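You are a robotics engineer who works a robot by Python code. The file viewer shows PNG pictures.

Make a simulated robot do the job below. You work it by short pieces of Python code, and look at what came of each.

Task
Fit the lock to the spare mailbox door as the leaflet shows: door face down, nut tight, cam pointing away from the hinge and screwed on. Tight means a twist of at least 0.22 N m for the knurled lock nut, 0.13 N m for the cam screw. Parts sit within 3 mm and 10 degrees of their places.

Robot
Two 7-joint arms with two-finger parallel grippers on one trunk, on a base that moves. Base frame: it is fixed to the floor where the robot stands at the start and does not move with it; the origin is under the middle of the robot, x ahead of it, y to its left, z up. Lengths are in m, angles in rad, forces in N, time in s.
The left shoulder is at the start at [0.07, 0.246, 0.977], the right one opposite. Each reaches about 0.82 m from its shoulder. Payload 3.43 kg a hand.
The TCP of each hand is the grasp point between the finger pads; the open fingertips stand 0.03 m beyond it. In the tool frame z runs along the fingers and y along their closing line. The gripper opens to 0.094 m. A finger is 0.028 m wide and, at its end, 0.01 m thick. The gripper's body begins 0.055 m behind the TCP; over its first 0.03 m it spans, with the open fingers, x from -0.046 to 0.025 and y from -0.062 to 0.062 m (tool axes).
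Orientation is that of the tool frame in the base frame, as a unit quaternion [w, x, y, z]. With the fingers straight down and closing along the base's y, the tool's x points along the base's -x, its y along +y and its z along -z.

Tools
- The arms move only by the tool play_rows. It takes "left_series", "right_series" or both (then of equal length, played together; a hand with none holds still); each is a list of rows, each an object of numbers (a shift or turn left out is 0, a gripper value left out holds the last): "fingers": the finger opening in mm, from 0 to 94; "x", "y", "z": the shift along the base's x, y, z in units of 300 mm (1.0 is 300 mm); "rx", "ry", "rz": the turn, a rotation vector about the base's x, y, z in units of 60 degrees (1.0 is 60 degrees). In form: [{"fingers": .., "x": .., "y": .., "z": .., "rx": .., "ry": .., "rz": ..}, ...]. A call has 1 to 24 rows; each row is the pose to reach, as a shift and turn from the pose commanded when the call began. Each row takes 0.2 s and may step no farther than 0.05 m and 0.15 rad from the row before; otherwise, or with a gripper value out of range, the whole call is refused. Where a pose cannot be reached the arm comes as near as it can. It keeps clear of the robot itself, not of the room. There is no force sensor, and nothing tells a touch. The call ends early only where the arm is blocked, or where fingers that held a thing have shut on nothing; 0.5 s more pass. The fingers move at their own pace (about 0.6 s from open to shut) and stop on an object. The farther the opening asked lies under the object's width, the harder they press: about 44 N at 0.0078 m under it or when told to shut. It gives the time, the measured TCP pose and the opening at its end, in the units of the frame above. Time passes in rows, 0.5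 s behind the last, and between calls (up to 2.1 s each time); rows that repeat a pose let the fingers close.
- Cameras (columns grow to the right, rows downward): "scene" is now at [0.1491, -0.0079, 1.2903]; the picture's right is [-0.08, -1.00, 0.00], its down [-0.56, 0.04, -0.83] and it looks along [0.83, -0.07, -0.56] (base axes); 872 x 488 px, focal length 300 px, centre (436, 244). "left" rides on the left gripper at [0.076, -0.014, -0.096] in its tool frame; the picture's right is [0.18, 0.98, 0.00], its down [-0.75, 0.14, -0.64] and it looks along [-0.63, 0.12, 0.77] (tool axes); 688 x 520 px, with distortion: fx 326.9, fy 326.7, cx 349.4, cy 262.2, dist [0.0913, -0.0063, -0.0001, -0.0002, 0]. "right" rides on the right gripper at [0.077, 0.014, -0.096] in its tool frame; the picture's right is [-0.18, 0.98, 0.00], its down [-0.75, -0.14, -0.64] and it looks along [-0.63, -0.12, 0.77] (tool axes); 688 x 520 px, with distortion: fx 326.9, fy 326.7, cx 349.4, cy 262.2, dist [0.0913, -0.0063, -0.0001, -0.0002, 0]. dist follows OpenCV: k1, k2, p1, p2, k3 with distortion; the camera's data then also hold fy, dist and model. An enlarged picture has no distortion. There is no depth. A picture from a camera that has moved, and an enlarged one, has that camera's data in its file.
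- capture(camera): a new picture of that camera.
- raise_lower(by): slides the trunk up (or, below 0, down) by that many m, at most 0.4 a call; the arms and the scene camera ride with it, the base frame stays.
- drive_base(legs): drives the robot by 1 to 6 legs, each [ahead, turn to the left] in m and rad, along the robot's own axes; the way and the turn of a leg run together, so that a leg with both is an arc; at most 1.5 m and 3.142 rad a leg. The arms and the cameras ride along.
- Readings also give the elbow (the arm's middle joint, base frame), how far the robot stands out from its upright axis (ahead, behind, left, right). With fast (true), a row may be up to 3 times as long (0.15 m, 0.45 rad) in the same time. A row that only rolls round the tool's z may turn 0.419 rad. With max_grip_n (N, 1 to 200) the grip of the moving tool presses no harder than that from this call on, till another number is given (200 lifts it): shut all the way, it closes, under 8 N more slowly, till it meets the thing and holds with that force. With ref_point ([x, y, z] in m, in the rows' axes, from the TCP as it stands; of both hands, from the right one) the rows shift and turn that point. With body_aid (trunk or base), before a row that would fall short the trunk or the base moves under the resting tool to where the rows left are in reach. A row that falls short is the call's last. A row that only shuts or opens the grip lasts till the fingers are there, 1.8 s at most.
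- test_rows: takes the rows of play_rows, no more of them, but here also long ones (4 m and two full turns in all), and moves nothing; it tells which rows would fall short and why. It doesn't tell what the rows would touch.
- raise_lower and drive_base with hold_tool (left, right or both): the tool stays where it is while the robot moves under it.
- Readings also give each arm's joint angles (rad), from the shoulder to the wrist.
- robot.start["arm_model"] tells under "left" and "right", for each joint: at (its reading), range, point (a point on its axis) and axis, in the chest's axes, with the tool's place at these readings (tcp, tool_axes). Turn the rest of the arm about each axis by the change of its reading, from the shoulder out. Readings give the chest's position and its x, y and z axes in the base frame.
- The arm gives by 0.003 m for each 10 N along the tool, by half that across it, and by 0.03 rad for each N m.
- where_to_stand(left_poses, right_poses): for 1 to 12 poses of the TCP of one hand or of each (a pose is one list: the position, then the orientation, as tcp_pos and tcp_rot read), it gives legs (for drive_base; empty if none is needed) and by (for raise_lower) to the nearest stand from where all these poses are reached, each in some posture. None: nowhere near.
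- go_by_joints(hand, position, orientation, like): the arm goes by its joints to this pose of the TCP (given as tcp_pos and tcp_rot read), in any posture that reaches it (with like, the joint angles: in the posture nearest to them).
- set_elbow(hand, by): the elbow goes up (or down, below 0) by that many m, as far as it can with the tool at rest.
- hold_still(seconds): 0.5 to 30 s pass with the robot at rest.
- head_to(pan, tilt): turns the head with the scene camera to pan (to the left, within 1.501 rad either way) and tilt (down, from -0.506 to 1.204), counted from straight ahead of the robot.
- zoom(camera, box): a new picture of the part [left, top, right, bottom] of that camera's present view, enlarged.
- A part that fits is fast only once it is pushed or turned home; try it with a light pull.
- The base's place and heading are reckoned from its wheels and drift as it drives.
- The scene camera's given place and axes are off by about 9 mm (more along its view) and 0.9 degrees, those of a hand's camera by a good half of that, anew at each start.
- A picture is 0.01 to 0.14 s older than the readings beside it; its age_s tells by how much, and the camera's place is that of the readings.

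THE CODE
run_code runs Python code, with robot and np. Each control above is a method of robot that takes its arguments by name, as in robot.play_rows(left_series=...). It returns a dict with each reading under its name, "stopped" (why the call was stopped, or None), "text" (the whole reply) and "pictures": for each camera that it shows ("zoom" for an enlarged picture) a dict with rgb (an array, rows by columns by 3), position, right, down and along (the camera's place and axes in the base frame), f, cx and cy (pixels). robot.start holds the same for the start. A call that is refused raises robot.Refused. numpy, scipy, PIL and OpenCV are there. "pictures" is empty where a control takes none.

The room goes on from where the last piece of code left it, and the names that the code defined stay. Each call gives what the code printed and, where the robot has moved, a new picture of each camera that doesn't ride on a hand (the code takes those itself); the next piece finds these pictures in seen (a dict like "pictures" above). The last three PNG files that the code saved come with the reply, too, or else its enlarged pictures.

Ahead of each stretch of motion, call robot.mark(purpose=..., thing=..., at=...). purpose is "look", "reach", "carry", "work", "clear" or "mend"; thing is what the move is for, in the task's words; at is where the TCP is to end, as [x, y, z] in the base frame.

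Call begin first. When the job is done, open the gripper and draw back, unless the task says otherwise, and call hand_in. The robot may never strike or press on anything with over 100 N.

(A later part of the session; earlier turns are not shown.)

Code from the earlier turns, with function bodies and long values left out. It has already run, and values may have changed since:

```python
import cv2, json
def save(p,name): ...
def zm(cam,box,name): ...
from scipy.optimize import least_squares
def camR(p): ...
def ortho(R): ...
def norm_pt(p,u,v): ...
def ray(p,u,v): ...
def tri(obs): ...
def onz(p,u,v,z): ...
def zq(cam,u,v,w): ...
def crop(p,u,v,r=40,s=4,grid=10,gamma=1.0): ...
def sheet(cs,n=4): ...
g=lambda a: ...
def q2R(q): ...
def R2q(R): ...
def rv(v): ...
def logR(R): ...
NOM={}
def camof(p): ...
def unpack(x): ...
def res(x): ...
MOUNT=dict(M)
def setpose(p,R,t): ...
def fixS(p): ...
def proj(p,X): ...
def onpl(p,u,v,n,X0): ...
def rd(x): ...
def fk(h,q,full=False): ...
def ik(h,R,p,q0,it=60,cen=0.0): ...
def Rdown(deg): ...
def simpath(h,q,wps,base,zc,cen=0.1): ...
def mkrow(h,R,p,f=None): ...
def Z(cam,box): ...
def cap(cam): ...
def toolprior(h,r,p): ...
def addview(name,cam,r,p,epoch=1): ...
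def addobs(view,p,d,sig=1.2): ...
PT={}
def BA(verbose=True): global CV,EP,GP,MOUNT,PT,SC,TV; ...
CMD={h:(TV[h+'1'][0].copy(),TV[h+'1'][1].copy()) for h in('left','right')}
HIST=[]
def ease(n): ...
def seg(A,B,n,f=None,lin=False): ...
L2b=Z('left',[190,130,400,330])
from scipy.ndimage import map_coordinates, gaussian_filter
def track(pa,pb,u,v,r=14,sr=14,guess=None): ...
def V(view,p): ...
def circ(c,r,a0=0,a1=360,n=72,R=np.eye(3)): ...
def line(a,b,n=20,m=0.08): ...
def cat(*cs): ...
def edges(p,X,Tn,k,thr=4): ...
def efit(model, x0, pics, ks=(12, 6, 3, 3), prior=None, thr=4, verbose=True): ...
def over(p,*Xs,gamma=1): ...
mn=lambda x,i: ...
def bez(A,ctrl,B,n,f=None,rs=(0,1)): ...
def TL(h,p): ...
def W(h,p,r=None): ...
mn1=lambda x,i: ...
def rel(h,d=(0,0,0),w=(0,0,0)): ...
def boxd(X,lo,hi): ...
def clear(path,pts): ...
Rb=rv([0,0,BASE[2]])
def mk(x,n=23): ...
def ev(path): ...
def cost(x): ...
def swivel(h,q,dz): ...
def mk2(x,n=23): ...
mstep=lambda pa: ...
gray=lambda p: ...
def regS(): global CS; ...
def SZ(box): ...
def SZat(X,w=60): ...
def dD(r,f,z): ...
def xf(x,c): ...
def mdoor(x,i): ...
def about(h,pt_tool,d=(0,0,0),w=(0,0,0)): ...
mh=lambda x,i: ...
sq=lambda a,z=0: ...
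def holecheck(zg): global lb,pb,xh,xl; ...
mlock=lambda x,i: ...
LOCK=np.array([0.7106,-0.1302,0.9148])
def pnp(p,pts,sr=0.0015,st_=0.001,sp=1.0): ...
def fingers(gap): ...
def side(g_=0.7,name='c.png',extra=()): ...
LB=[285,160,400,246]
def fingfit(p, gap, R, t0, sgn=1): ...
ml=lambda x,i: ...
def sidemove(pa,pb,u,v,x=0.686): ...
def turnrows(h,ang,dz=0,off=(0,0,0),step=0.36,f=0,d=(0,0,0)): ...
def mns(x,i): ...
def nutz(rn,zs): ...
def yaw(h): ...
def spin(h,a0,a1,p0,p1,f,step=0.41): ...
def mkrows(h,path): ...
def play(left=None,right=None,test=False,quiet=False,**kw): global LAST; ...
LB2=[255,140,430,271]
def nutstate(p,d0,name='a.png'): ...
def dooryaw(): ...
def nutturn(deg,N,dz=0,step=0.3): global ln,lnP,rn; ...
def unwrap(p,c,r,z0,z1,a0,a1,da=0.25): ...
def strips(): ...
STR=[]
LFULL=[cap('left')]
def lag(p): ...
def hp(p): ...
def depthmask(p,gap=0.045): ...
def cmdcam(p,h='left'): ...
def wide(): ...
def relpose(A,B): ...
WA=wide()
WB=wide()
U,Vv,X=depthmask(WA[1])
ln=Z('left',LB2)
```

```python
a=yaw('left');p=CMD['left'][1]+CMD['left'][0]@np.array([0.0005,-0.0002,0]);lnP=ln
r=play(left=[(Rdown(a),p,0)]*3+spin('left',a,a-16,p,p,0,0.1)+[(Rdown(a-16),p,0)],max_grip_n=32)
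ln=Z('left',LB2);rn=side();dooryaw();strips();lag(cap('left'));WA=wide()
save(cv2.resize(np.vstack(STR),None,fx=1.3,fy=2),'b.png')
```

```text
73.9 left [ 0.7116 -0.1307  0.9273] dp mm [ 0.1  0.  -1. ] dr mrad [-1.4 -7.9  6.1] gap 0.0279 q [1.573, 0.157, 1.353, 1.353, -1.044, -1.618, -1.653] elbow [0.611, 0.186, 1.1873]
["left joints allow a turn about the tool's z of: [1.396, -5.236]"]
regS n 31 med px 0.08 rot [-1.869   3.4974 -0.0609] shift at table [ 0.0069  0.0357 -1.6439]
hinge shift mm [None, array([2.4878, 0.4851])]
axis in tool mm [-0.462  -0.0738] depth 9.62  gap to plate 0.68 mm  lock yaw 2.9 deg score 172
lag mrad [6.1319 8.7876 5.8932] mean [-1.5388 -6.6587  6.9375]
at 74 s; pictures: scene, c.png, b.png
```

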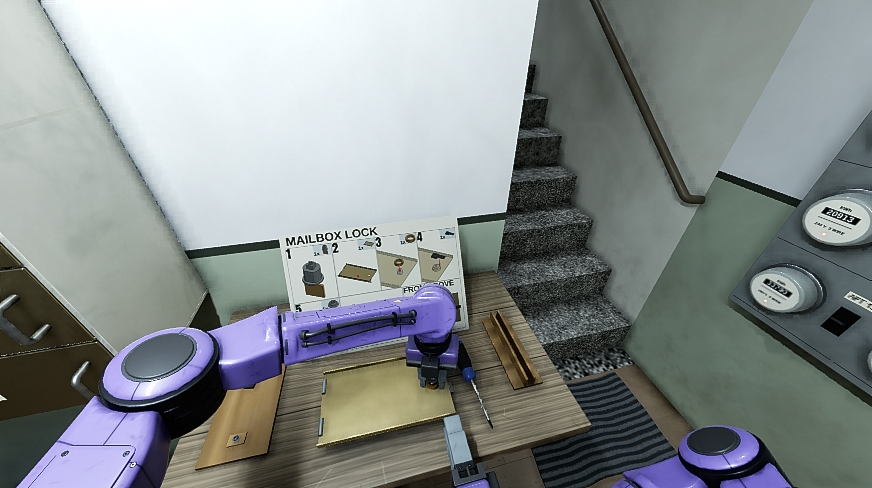

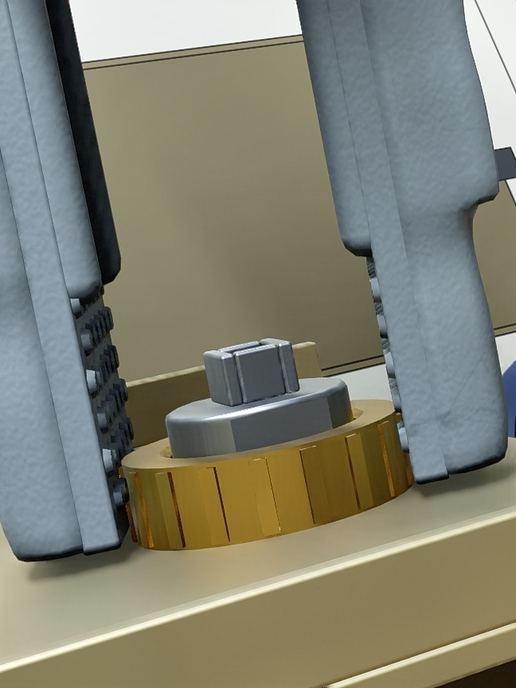

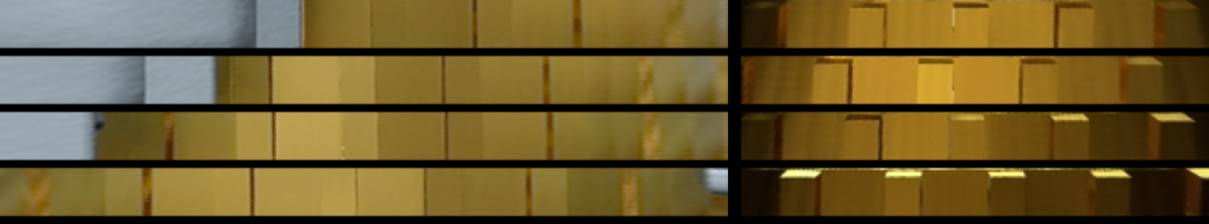

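```python
robot.mark(purpose='clear',thing='lock nut',at=[float(v) for v in CMD['left'][1]])
r=play(left=[(*CMD['left'],38)])
WB=wide();xsb=relpose(WA,WB);lag(cap('left'));print('twist at rest N m',-xsb[2]/0.03)
rn=side()
# cam pose from the earlier close picture
pc=V('left2',L2b);zc=PT['camhole'][2]
for n,uv in dict(tipa=(481,338),tipb=(461,375),ra=(379,306),rb=(361,345),ha=(381,293),hb=(354,353)).items(): print(n,onz(pc,*uv,zc))
regS();sc_=SZat(PT['camhole']);save(over(sc_,[PT['camhole']]),'a.png')
```

```text
74.5 left [ 0.7104 -0.1297  0.9284] dp mm [-1.1  1.   0.1] dr mrad [-3.  -5.5 -2.1] gap 0.0377 q [1.573, 0.157, 1.353, 1.358, -1.045, -1.618, -1.658] elbow [0.611, 0.186, 1.1873]
["left joints allow a turn about the tool's z of: [1.396, -5.236]"]
hand moved: rot mrad [-0.3562  0.214  -7.866 ] shift mm [-0.8006  0.1959 -0.1822] n 52664 res 0.0073
lag mrad [-2.0934 -1.3055 -2.6385] mean [-2.2044 -6.2167 -2.0124]
twist at rest N m 0.2622012134464035
tipa [0.8178 0.2927 0.8744]
tipb [0.8306 0.2899 0.8744]
ra [0.8122 0.2674 0.8744]
rb [0.8249 0.2644 0.8744]
ha [0.8083 0.2675 0.8744]
hb [0.8278 0.2629 0.8744]
regS n 26 med px 0.10 rot [-2.2633  3.4697 -0.316 ] shift at table [ 0.0301  0.1853 -1.6557]
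at 75 s; pictures: scene, c.png, a.png
```

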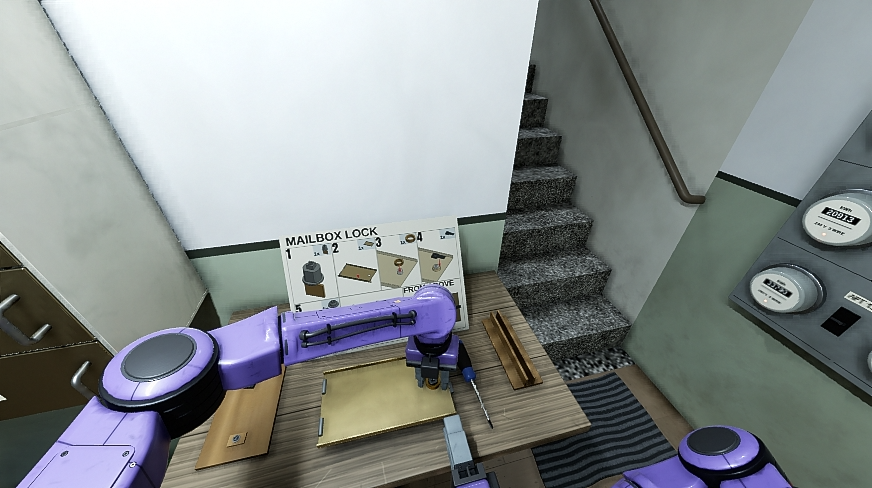

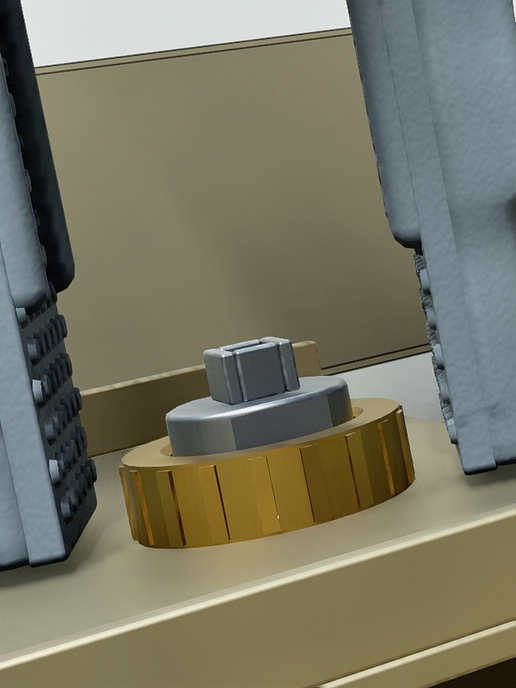

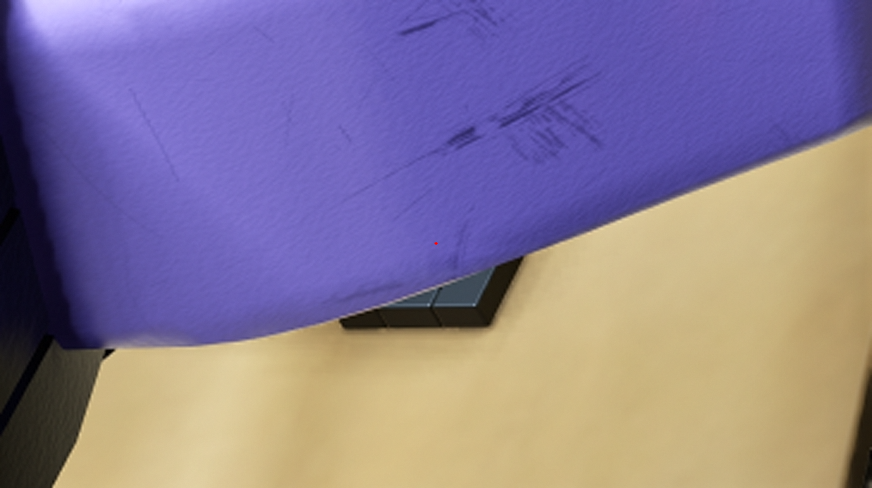

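```python
robot.mark(purpose='work',thing='lock nut',at=[float(v) for v in CMD['left'][1]])
a=yaw('left');p=CMD['left'][1].copy();lnP=ln
r=play(left=[(Rdown(a),p,0)]+spin('left',a,a-18,p,p,0,0.1)+[(Rdown(a-18),p,0)],max_grip_n=200)
ln=Z('left',LB2);rn=side();dooryaw();strips();lag(cap('left'));WA=wide()
save(cv2.resize(np.vstack(STR),None,fx=1.3,fy=2),'b.png')
```

```text
76.3 left [ 0.7109 -0.1297  0.9282] dp mm [-0.6  1.  -0.1] dr mrad [ 0.6 -4.4 20.2] gap 0.0276 q [1.555, 0.161, 1.374, 1.354, -1.058, -1.637, -1.946] elbow [0.6126, 0.1877, 1.1821]
["left joints allow a turn about the tool's z of: [1.047, -5.585]"]
regS n 20 med px 0.10 rot [-1.8587  3.5294 -0.0441] shift at table [ 0.0239  0.0701 -1.6569]
hinge shift mm [None, array([4.4731, 0.6898])]
axis in tool mm [-0.318  -0.0023] depth 9.82  gap to plate 0.48 mm  lock yaw 3.9 deg score 150
lag mrad [20.2254 20.8732 17.6633] mean [-0.8122 -5.5709 19.5873]
at 76 s; pictures: scene, c.png, b.png
```

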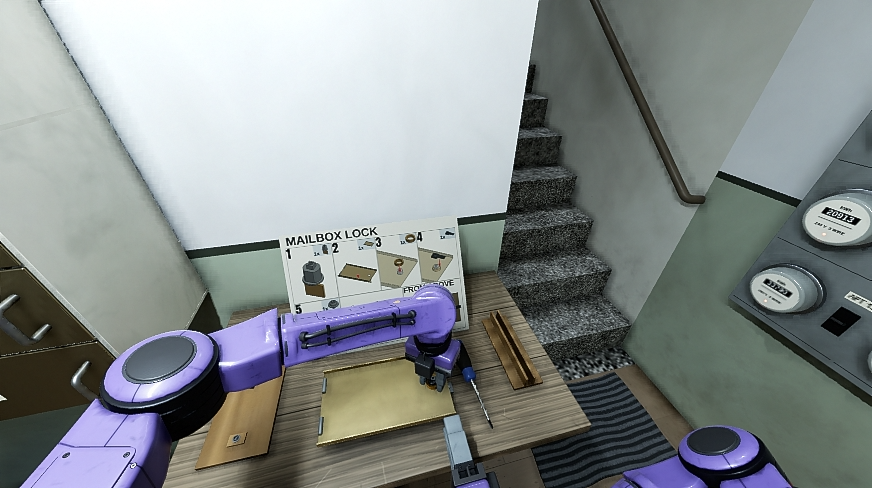

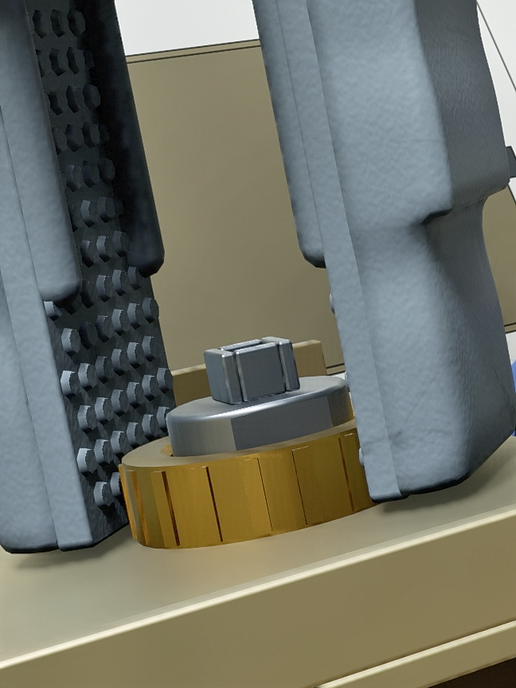

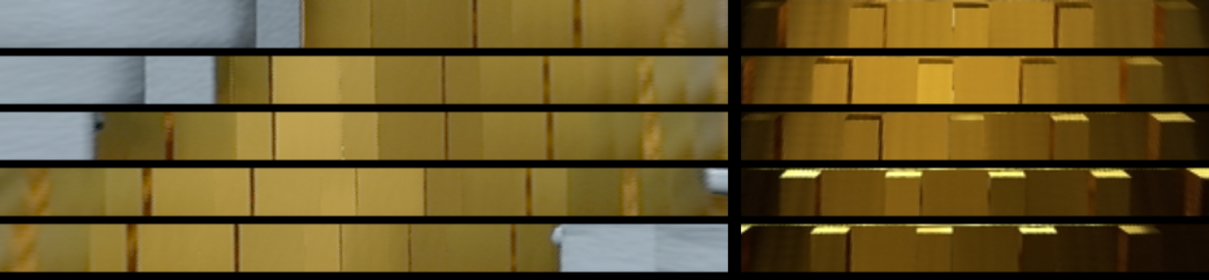

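```python
CAMP=np.array([0.8157,0.2543,0.8744]);ya=77.0+180
a=yaw('left');p=CMD['left'][1].copy()
def travel(a0,a1,p0,ctrl,p1,n,f,rs=(0.1,0.95)):
    pp=bez((np.eye(3),np.array(p0)),ctrl,(np.eye(3),np.array(p1)),n);out=[]
    for k,(_,p,_) in enumerate(pp):
        u=np.clip(((k+1)/n-rs[0])/(rs[1]-rs[0]),0,1);u=0.7*u+0.3*(3*u*u-2*u**3);out.append((Rdown(a0+(a1-a0)*u),p,f))
    return out
path=[(Rdown(a),p,38)]+travel(a,ya,p,[p+[0,0,0.085],[CAMP[0]-0.02,CAMP[1],1.0]],[CAMP[0],CAMP[1],0.916],18,36)
assert play(left=path,test=True)
robot.mark(purpose='reach',thing='cam',at=[float(CAMP[0]),float(CAMP[1]),0.900])
try: r=play(left=path)
except robot.Refused as ex:
    print('refused',ex);r=play(left=path,fast=True)
L11=cap('left');ST11=r;lc=Z('left',[255,130,430,261]);save(lc,'a.png');rn=side();regS();save(SZ([300,345,480,465]),'b.png')
```

```text
every row is in reach
refused row 4 steps farther than a row can; nothing moved
81.0 left [0.8154 0.2553 0.9161] dp mm [-0.3  1.   0.1] dr mrad [-5.6  0.6  3.1] gap 0.0377 q [2.143, 0.672, 0.358, 1.47, -0.604, -1.047, 2.056] elbow [0.5572, 0.3506, 1.2957]
["left joints allow a turn about the tool's z of: [5.411, -1.92]"]
regS n 12 med px 0.08 rot [-0.1317  0.1748  0.1869] shift at table [-0.1455  0.229   0.7295]
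at 81 s; pictures: scene, a.png, c.png, b.png
```

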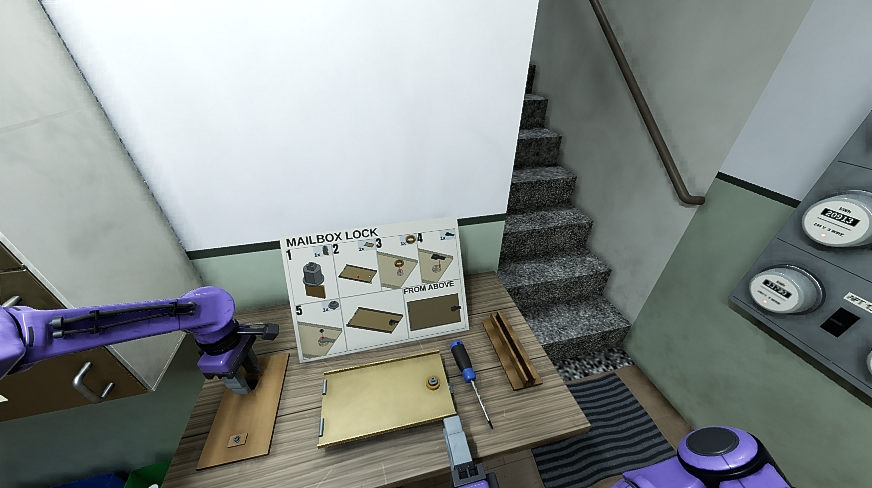

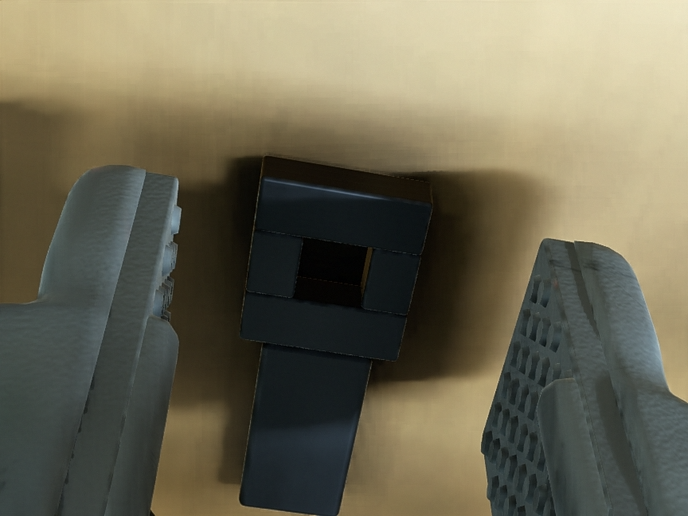

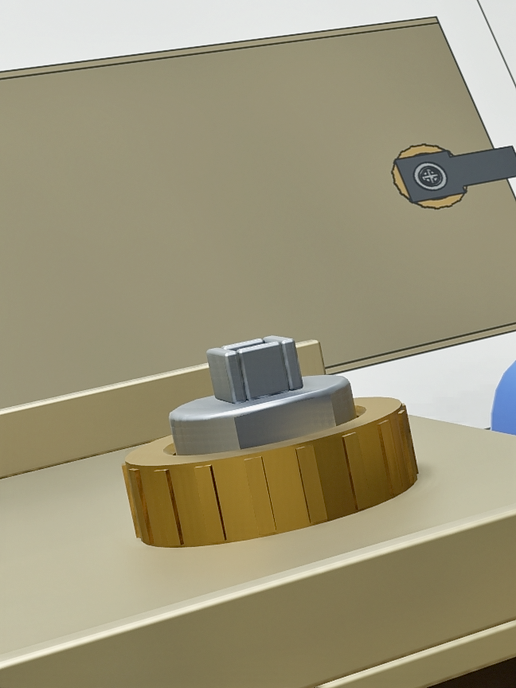

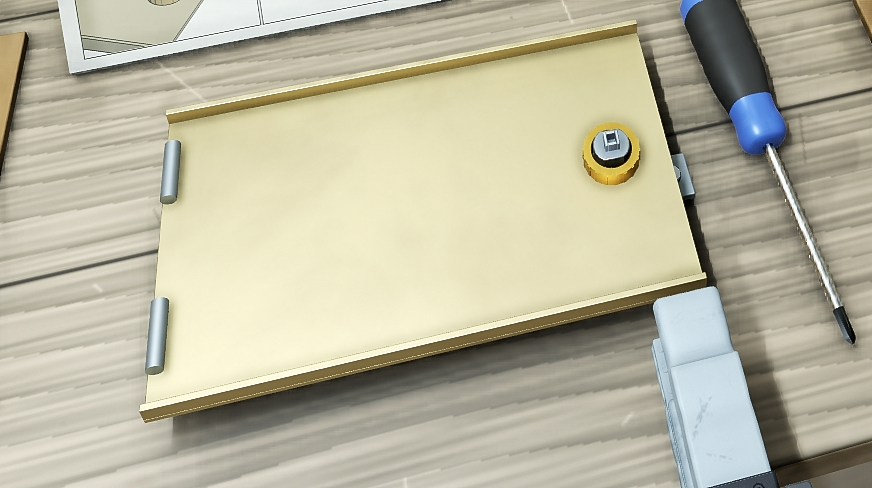

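```python
Rt,tt=toolprior('left',ST11,L11);zc=tt[2]-0.8744;print(tt,zc)
p=TL('left',lc)
Q=np.array([onz(p,*uv,zc) for uv in[(263,178),(432,205),(397,361),(240,339),(302,238),(373,248),(361,307),(293,298),(239,503),(342,516)]]);print(Q*1e3)
print('thick',onpl(p,265,155,[1,0,0],Q[0])*1e3,onpl(p,431,181,[1,0,0],Q[1])*1e3)
pb=SZat(LOCK)
xl=efit(lambda x,i:mlock([x[0],x[1],LOCK[2],x[2]],0),[*LOCK[:2],-0.04],[pb],ks=(6,3,2));print(np.degrees(xl[2]))
save(cv2.resize(over(pb,mlock([xl[0],xl[1],LOCK[2],xl[2]],0))[130:400,290:590],None,fx=2.5,fy=2.5,interpolation=cv2.INTER_CUBIC),'a.png')
pa=SZ([300,345,480,465]);A_,B_=onz(pa,165,110,0.9048),onz(pa,635,19,0.9048);print(A_,B_,np.degrees(np.arctan2(*(A_-B_)[1::-1]))-90)
```

```text
[0.8154 0.2548 0.917 ] 0.04259135779948042
[[  9.0268 -10.7212  42.5914]
 [  9.1586   8.9887  42.5914]
 [-12.7178   9.2415  42.5914]
 [-12.935  -10.7204  42.5914]
 [  2.2919  -5.205   42.5914]
 [  2.4752   3.283   42.5914]
 [ -5.7365   3.3304  42.5914]
 [ -5.946   -5.0655  42.5914]
 [-39.5163  -7.6699  42.5914]
 [-39.3915   6.761   42.5914]]
thick [  9.0268 -10.7816  48.5637] [ 9.1586  9.1829 48.8088]
efit [ 0.7109 -0.1305  0.0239] inl 0.60 med 0.81 n 80
1.3691841742979534
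[0.7866 0.0943 0.9048] [ 0.7834 -0.1615  0.9048] -0.710180856365028
at 81 s; pictures: a.png
```

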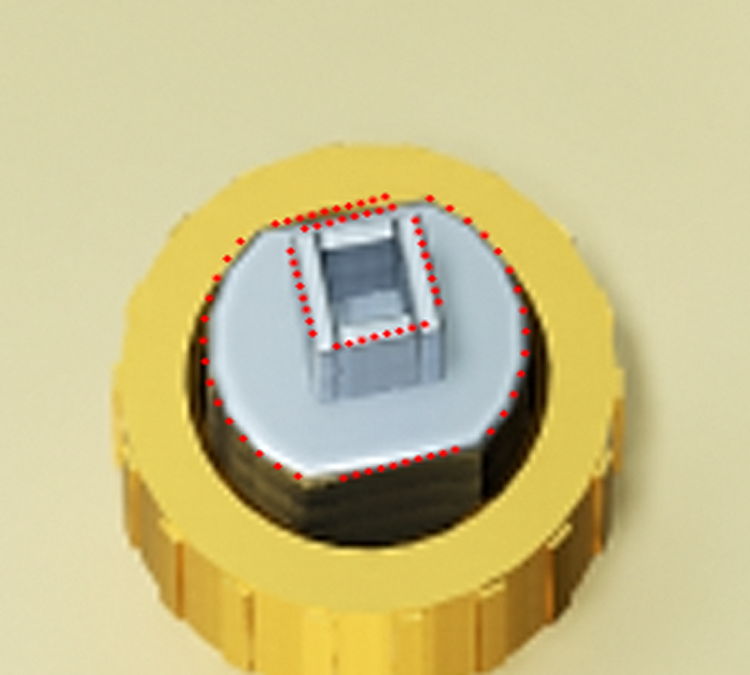

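```python
LOCK=np.array([0.7108,-0.1304,0.9148])
B=rel('left',CMD['left'][0]@np.array([-0.0019,-0.0009,0])+[0,0,-0.0166],(0,0,0.012))
r=play(left=seg(CMD['left'],B,4,28)+[(*B,28),(*B,0)],max_grip_n=18)
lc=Z('left',LB);save(g(lc['rgb']),'a.png');regS();save(SZat(CAMP),'b.png')
```

```text
83.3 left [0.8164 0.2578 0.8978] dp mm [-0.6  1.9 -1.6] dr mrad [-1.6 -1.3 -0.5] gap 0.0197 q [2.089, 0.674, 0.379, 1.443, -0.635, -1.026, 2.065] elbow [0.5627, 0.3489, 1.2901]
["left joints allow a turn about the tool's z of: [5.411, -1.92]"]
regS n 32 med px 0.03 rot [ 0.0681 -0.4329  0.2257] shift at table [-0.3287  0.1677  0.4907]
at 83 s; pictures: scene, a.png, b.png
```

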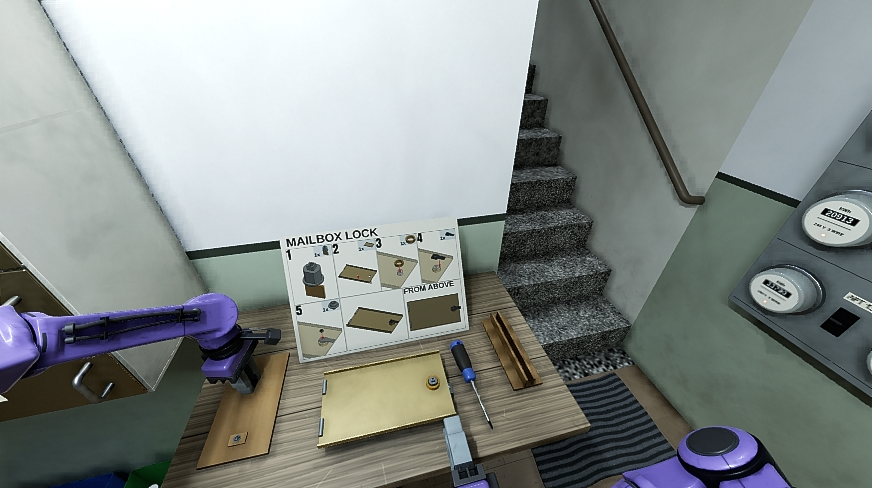

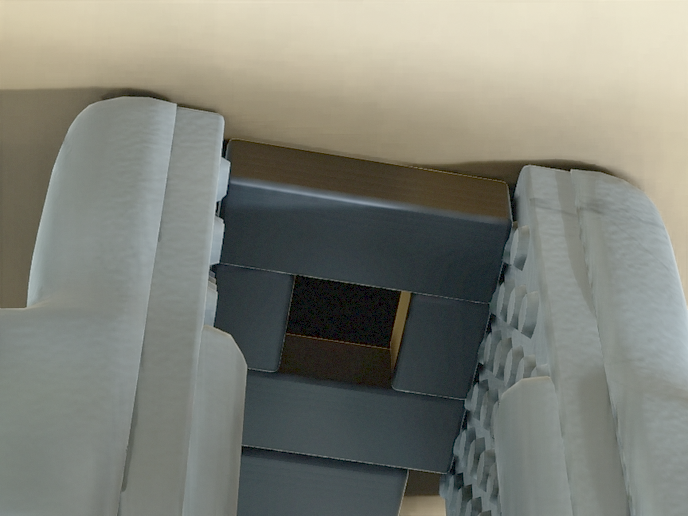

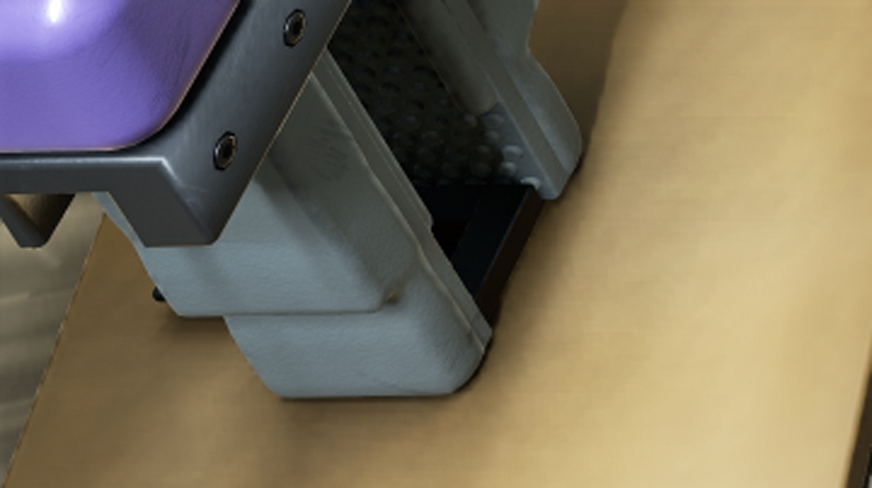

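```python
p=TL('left',lc);lc0=lc
for z in(0.024,0.0248,0.0256):
    Q=np.array([onz(p,*uv,z) for uv in[(295,274),(412,291),(391,390),(277,372),(227,180),(513,223),(448,473)]]);print(z,Q[:4].mean(0)*1e3,Q[4:,:2].ravel()*1e3)
CT=np.array([onz(p,*uv,0.0248) for uv in[(295,274),(412,291),(391,390),(277,372)]]).mean(0)*[1,1,0]
a=yaw('left')%360;p0=CMD['left'][1].copy();p1=np.array([LOCK[0],LOCK[1],0.9495])-Rdown(89.5)@CT
path=travel(a,89.5,p0,[p0+[0,0,0.11],p1+[0,0,0.06]],p1,17,0,rs=(0.1,0.92));path+=[path[-1]]
assert play(left=path,test=True)
robot.mark(purpose='carry',thing='cam',at=[float(p1[0]),float(p1[1]),0.9395])
r=play(left=path,fast=True)
L12=cap('left');ST12=r;lc=Z('left',LB);save(g(lc['rgb']),'a.png');rn=side()
```

```text
0.024 [ 1.6117 -0.0877 24.    ] [12.0961 -9.851  12.3129  9.7905 -9.2403  9.7537]
0.0248 [ 1.1085 -0.0025 24.8   ] [11.6634 -9.8314 11.8817  9.9422 -9.8165  9.9052]
0.0256 [ 0.6052  0.0827 25.6   ] [ 11.2307  -9.8119  11.4505  10.0939 -10.3928  10.0566]
every row is in reach
87.2 left [ 0.7108 -0.1297  0.9485] dp mm [ 0.   1.8 -1. ] dr mrad [ 5.7 -0.   4.5] gap 0.0197 q [1.785, 0.096, 1.131, 1.358, -0.838, -1.452, 0.162] elbow [0.6039, 0.1689, 1.2459]
["left joints allow a turn about the tool's z of: [3.491, -3.316]"]
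at 87 s; pictures: scene, a.png, c.png
```

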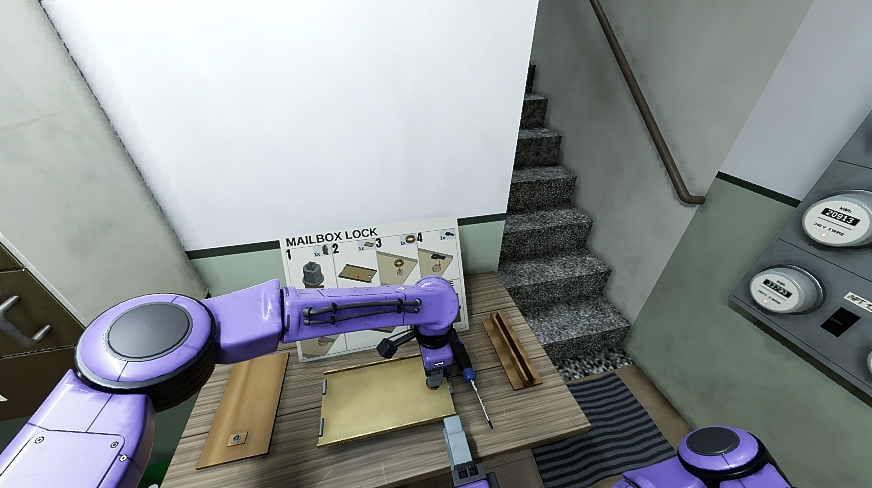

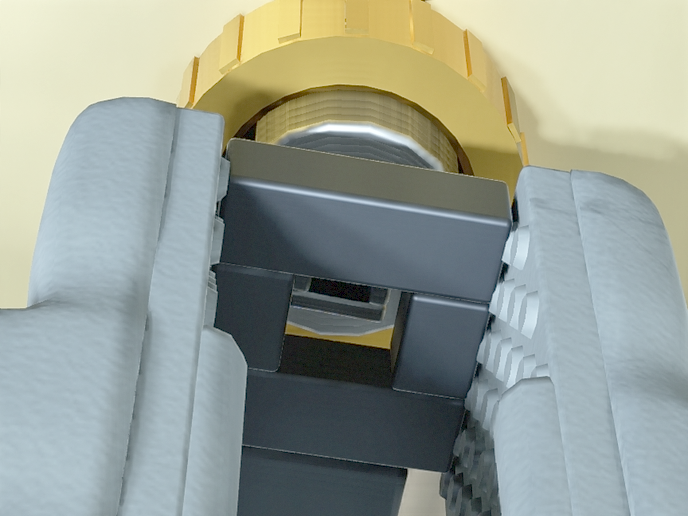

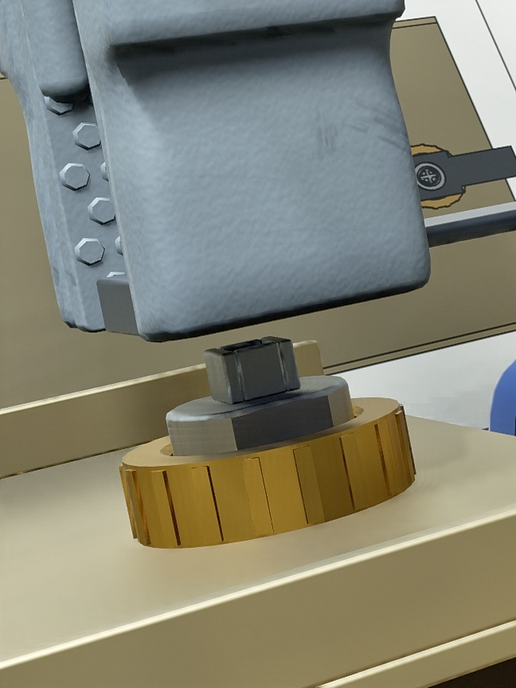

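```python
ur=lambda x,y:(687-y,x)
c1=onpl(rn,*ur(98,279),[1,0,0],LOCK+[0.01,0,0])-LOCK;c2=onpl(rn,*ur(106,331),[1,0,0],LOCK+[0.01,0,0])-LOCK
s1=onpl(rn,*ur(203,349),[1,0,0],LOCK+[0.00375,0,0])-LOCK;s2=onpl(rn,*ur(293,342),[1,0,0],LOCK+[-0.00375,0,0])-LOCK
print('cam corner',c1*1e3,c2*1e3,'square',s1*1e3,s2*1e3)
xs=efit(lambda x,i:mns([x[0],x[1],x[1]-0.0083],i),[0,0.9051],[rn],ks=(5,3,2))
zs=0.0248+c1[2]-(s1[2]+s2[2])/2;print('square top at tool z',zs)
p=TL('left',lc)
mc=lambda x,i:cat(circ([x[0],x[1],zs+0.0097],0.0145,-55,50,30),circ([x[0],x[1],zs+0.0061],0.0094,-35,45,16),circ([x[0],x[1],zs+0.0061],0.0094,160,200,12),circ([x[0],x[1],zs+0.0097],0.0106,-55,55,20))
x=efit(mc,[0.001,0],[p],ks=(14,6,3,2));print('lock in tool',x*1e3,'cam hole',CT*1e3)
im=over(p,mc(x,0),xf([x[0],x[1],zs,0,0,0],cat(sq(0.00375),sq(0.0025))),gamma=0.5)
save(np.hstack([im,cv2.resize(g(lc['rgb'])[240:369,270:420],None,fx=4,fy=4,interpolation=cv2.INTER_CUBIC)]),'a.png')
print([onz(p,*uv,zs)*1e3 for uv in[(309,291),(369,302),(293,303),(383,316)]])
```

```text
cam corner [10.     11.3685 10.0715] [10.     11.6339  4.2361] square [3.75   3.7694 0.6385] [-3.75   -3.5193  0.0775]
efit [-0.0003  0.9049] inl 0.73 med 0.31 n 56
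square top at tool z 0.034513483849767504
efit [0.0003 0.0001] inl 0.81 med 0.48 n 75
lock in tool [0.2623 0.1434] cam hole [ 1.1085 -0.0025  0.    ]
[array([-1.7878, -2.2123, 34.5135]), array([-1.9422,  2.461 , 34.5135]), array([-3.0506, -3.2481, 34.5135]), array([-2.9833,  3.7451, 34.5135])]
at 87 s; pictures: a.png
```

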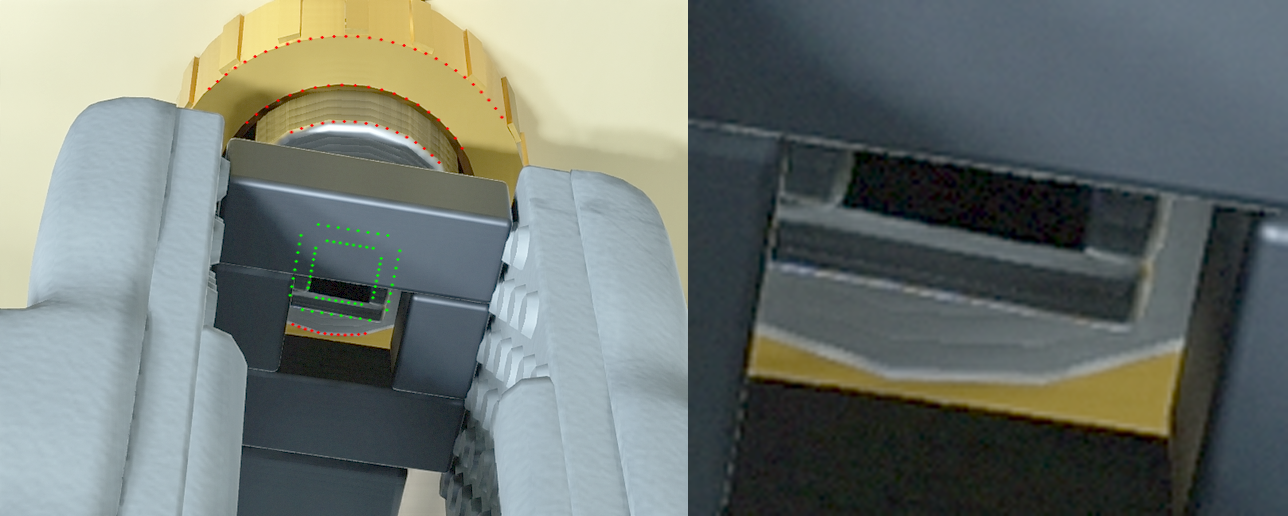

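```python
B=rel('left',CMD['left'][0]@np.array([-0.0006,0.00015,0])+[0,0,-0.003])
r=play(left=seg(CMD['left'],B,3,0))
rnA=rn;zs0=zs
def camcheck(guess=0):
    global rn,lc,zs,x
    rn=side();lc=Z('left',LB);p=TL('left',lc)
    u,v=ur(102,300);u2,v2,c=track(rnA,rn,u,v,26,40,guess=(u-guess*9.6,v+guess*1.3));d=onpl(rn,u2,v2,[1,0,0],[0.7208,0,0])-onpl(rnA,u,v,[1,0,0],[0.7208,0,0]);print('cam moved',d*1e3,c)
    zs=zs0+d[2];x=efit(mc,[0.001,0],[p],ks=(12,6,3,2));print('lock in tool',x*1e3,zs,'cam hole',CT*1e3)
    save(over(p,mc(x,0),xf([x[0],x[1],zs,0,0,0],sq(0.00375)),gamma=0.5),'a.png')
camcheck(3)
```

```text
88.0 left [ 0.7105 -0.131   0.9477] dp mm [-0.4  1.1  1.2] dr mrad [ 5.7 -0.   4.5] gap 0.0197 q [1.782, 0.094, 1.129, 1.354, -0.841, -1.449, 0.161] elbow [0.6042, 0.1683, 1.2434]
["left joints allow a turn about the tool's z of: [3.491, -3.316]"]
cam moved [ 0.     -0.1385 -2.0409] 0.9931393
efit [0.0005 0.0002] inl 0.83 med 0.49 n 69
lock in tool [0.489  0.1538] 0.03247256570162084 cam hole [ 1.1085 -0.0025  0.    ]
at 88 s; pictures: scene, c.png, a.png
```

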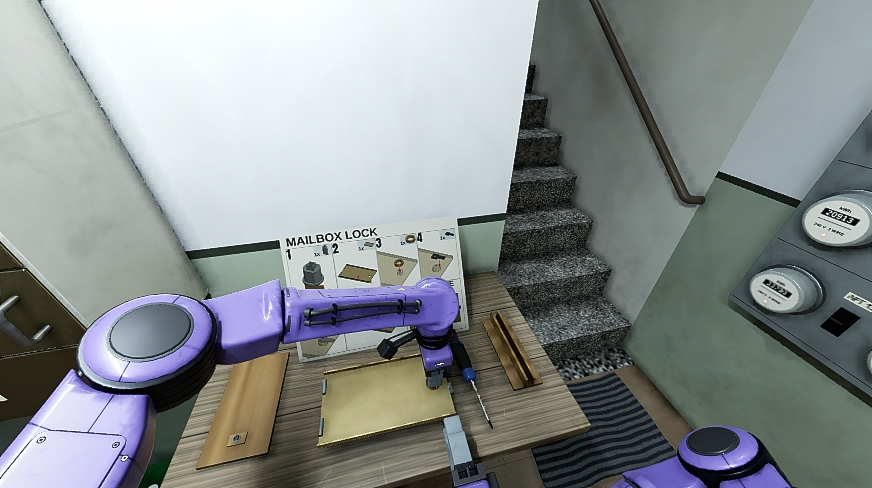

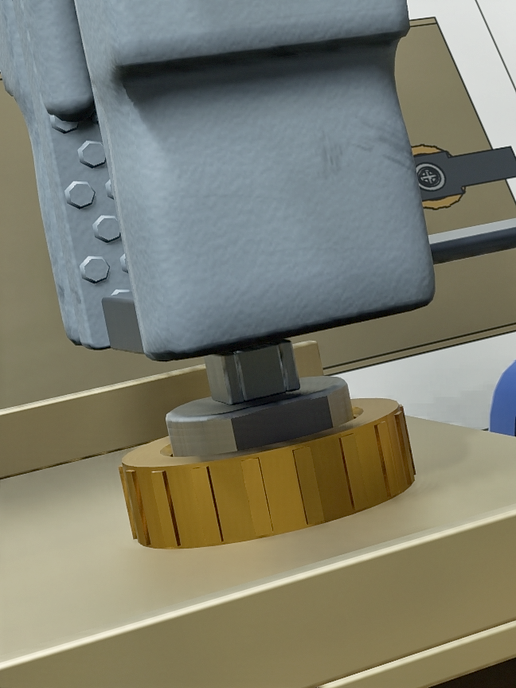

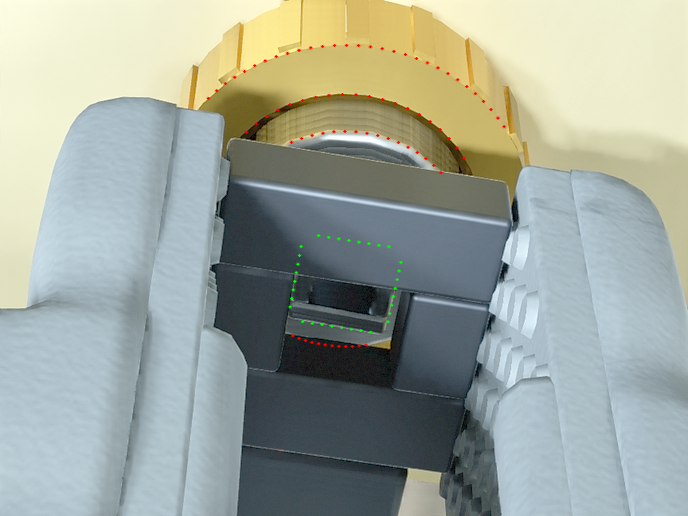

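```python
e=CMD['left'][0]@np.array([-0.0004,0.0001,0])
r=play(left=[(*rel('left',e+[0,0,-dz]),0) for dz in(0.0005,0.0015,0.003,0.0045)])
camcheck(6.3)
```

```text
89.3 left [ 0.7097 -0.1311  0.9443] dp mm [-1.3  1.4  2.3] dr mrad [ 2.8 -2.8  5.9] gap 0.0197 q [1.766, 0.096, 1.143, 1.354, -0.86, -1.456, 0.173] elbow [0.6057, 0.1674, 1.2389]
["left joints allow a turn about the tool's z of: [3.491, -3.316]"]
cam moved [ 0.     -1.4809 -3.9033] 0.98798066
efit [0.0017 0.001 ] inl 0.83 med 0.55 n 69
lock in tool [1.6767 0.9967] 0.030610204140358546 cam hole [ 1.1085 -0.0025  0.    ]
at 89 s; pictures: scene, c.png, a.png
```

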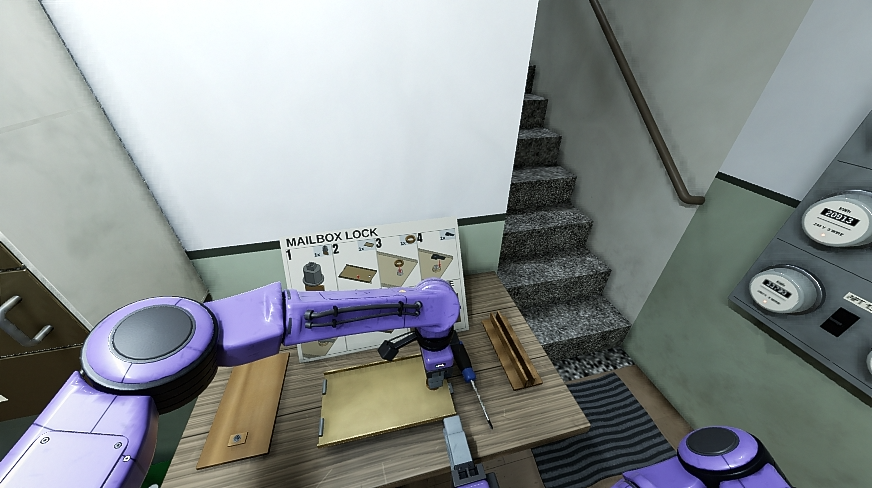

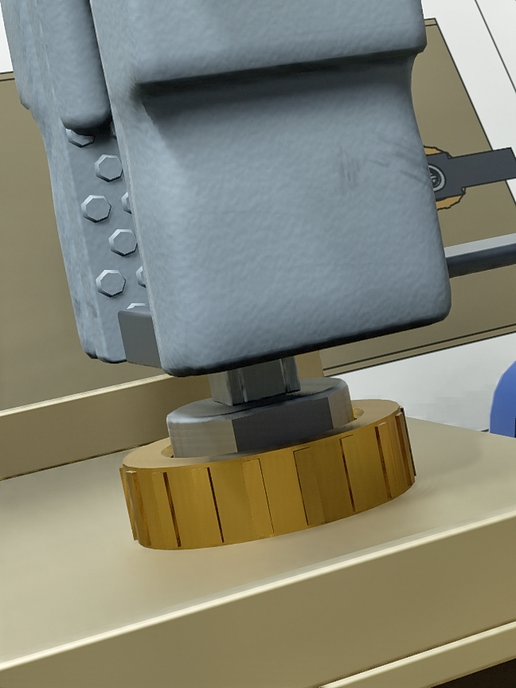

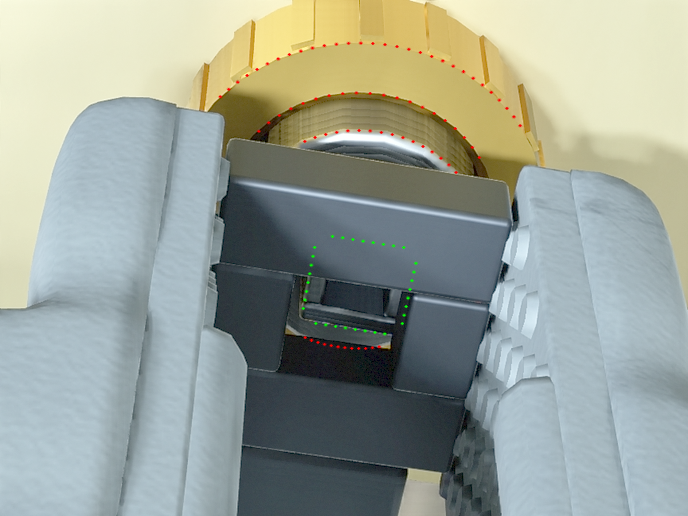

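```python
robot.mark(purpose='work',thing='cam',at=[float(p1[0]),float(p1[1]),0.9395])
e=CMD['left'][0]@np.array([0.0007,0.0011,0])
r=play(left=[(*rel('left',e*s+[0,0,dz]),0) for s,dz in((0.4,0.001),(0.8,0.001),(1,0.001))])
camcheck(5)
```

```text
90.1 left [ 0.71   -0.1309  0.9444] dp mm [-2.1  0.9  1.4] dr mrad [ 2.8 -0.   4.5] gap 0.0197 q [1.765, 0.098, 1.145, 1.351, -0.857, -1.457, 0.169] elbow [0.6059, 0.1677, 1.2398]
["left joints allow a turn about the tool's z of: [3.491, -3.316]"]
cam moved [ 0.     -1.0996 -3.9994] 0.9859265
efit [0.0016 0.0009] inl 0.83 med 0.52 n 69
lock in tool [1.6238 0.8556] 0.030514128618785788 cam hole [ 1.1085 -0.0025  0.    ]
at 90 s; pictures: scene, c.png, a.png
```

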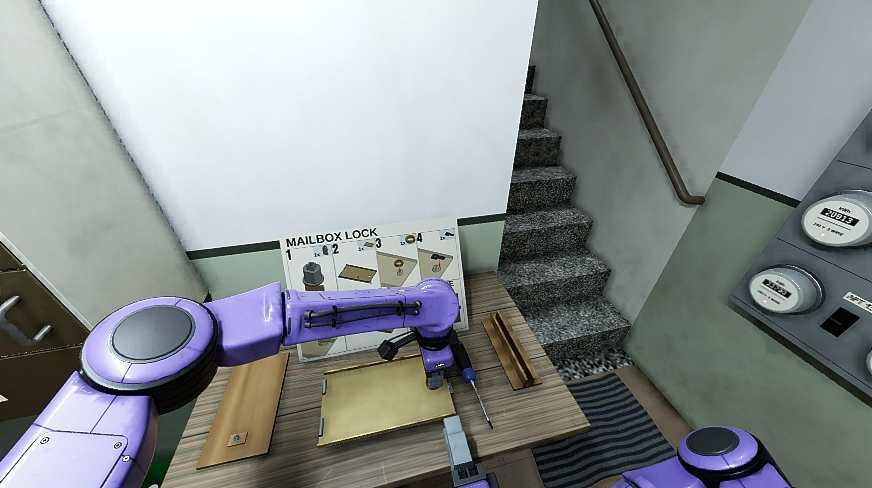

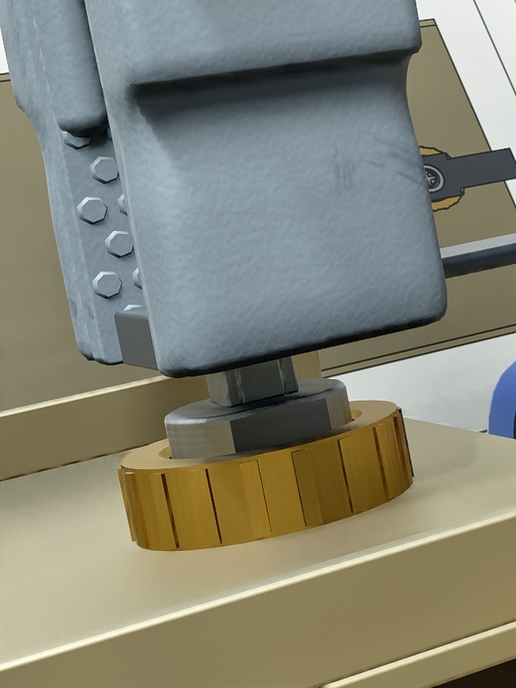

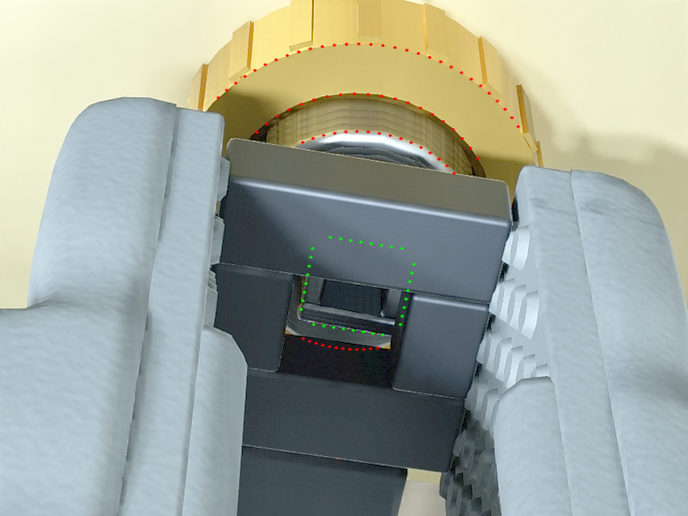

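```python
e=CMD['left'][0]@np.array([0.0002,0.0006,0])
r=play(left=[(*rel('left',e*s+[0,0,dz]),0) for s,dz in((0.6,0.0008),(1,0.0008))])
camcheck(5)
```

```text
90.6 left [ 0.7102 -0.1309  0.9444] dp mm [-2.5  0.7  0.6] dr mrad [4.2 1.4 4.5] gap 0.0197 q [1.765, 0.096, 1.145, 1.349, -0.857, -1.457, 0.168] elbow [0.6043, 0.1692, 1.237]
["left joints allow a turn about the tool's z of: [3.491, -3.316]"]
cam moved [ 0.     -0.9566 -4.0689] 0.9828753
efit [0.0016 0.0006] inl 0.81 med 0.47 n 67
lock in tool [1.5654 0.6455] 0.030444596118671022 cam hole [ 1.1085 -0.0025  0.    ]
at 91 s; pictures: scene, c.png, a.png
```

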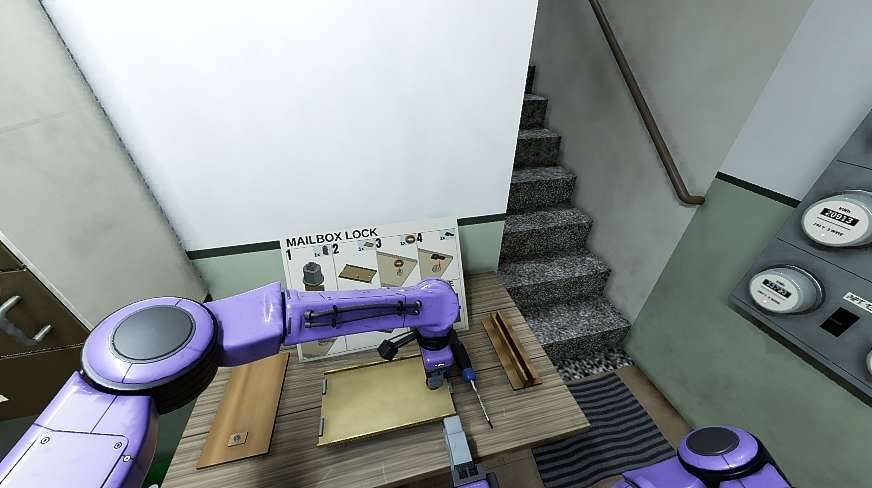

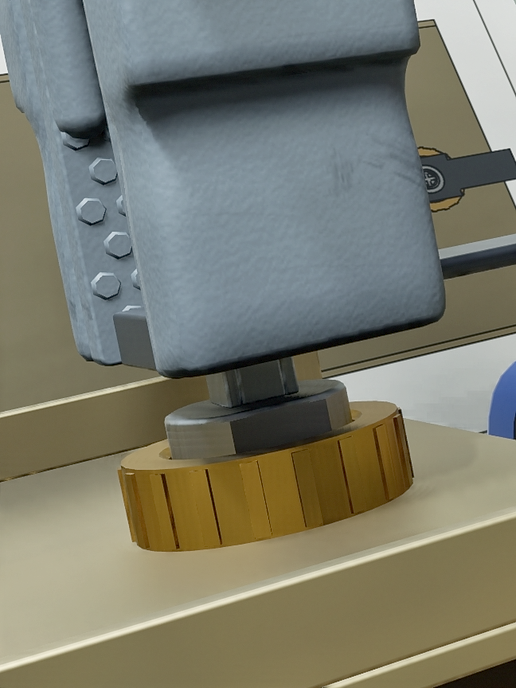

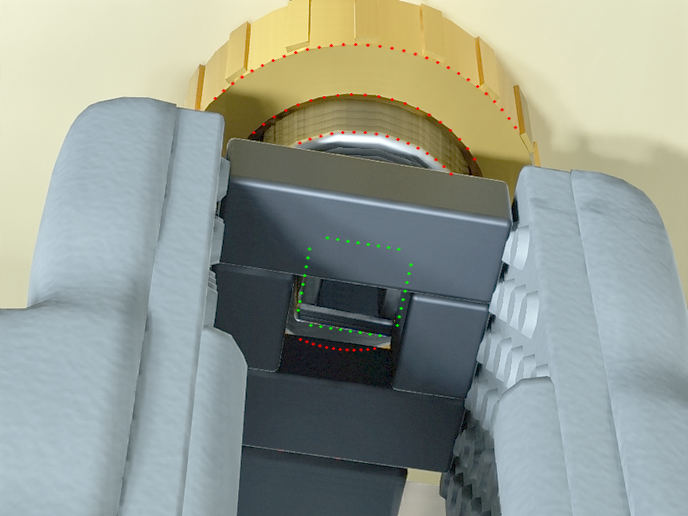

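```python
e=CMD['left'][0]@np.array([0.0005,0.0005,0])
r=play(left=[(*rel('left',e*s+[0,0,dz]),0) for s,dz in((0.7,0.0002),(1,0.0002))])
camcheck(5)
save(cv2.resize(g(lc['rgb'])[250:400,260:430],None,fx=4,fy=4,interpolation=cv2.INTER_CUBIC),'b.png')
```

```text
91.2 left [ 0.7104 -0.1312  0.9431] dp mm [-2.8 -0.1 -0.9] dr mrad [2.9 5.6 3.1] gap 0.0197 q [1.761, 0.099, 1.143, 1.347, -0.855, -1.457, 0.161] elbow [0.6043, 0.1692, 1.237]
["left joints allow a turn about the tool's z of: [3.491, -3.316]"]
cam moved [ 0.      0.0529 -5.1119] 0.98187965
efit [ 0.0007 -0.0003] inl 0.85 med 0.47 n 60
lock in tool [ 0.7189 -0.2564] 0.029401594770623776 cam hole [ 1.1085 -0.0025  0.    ]
at 91 s; pictures: scene, c.png, a.png, b.png
```

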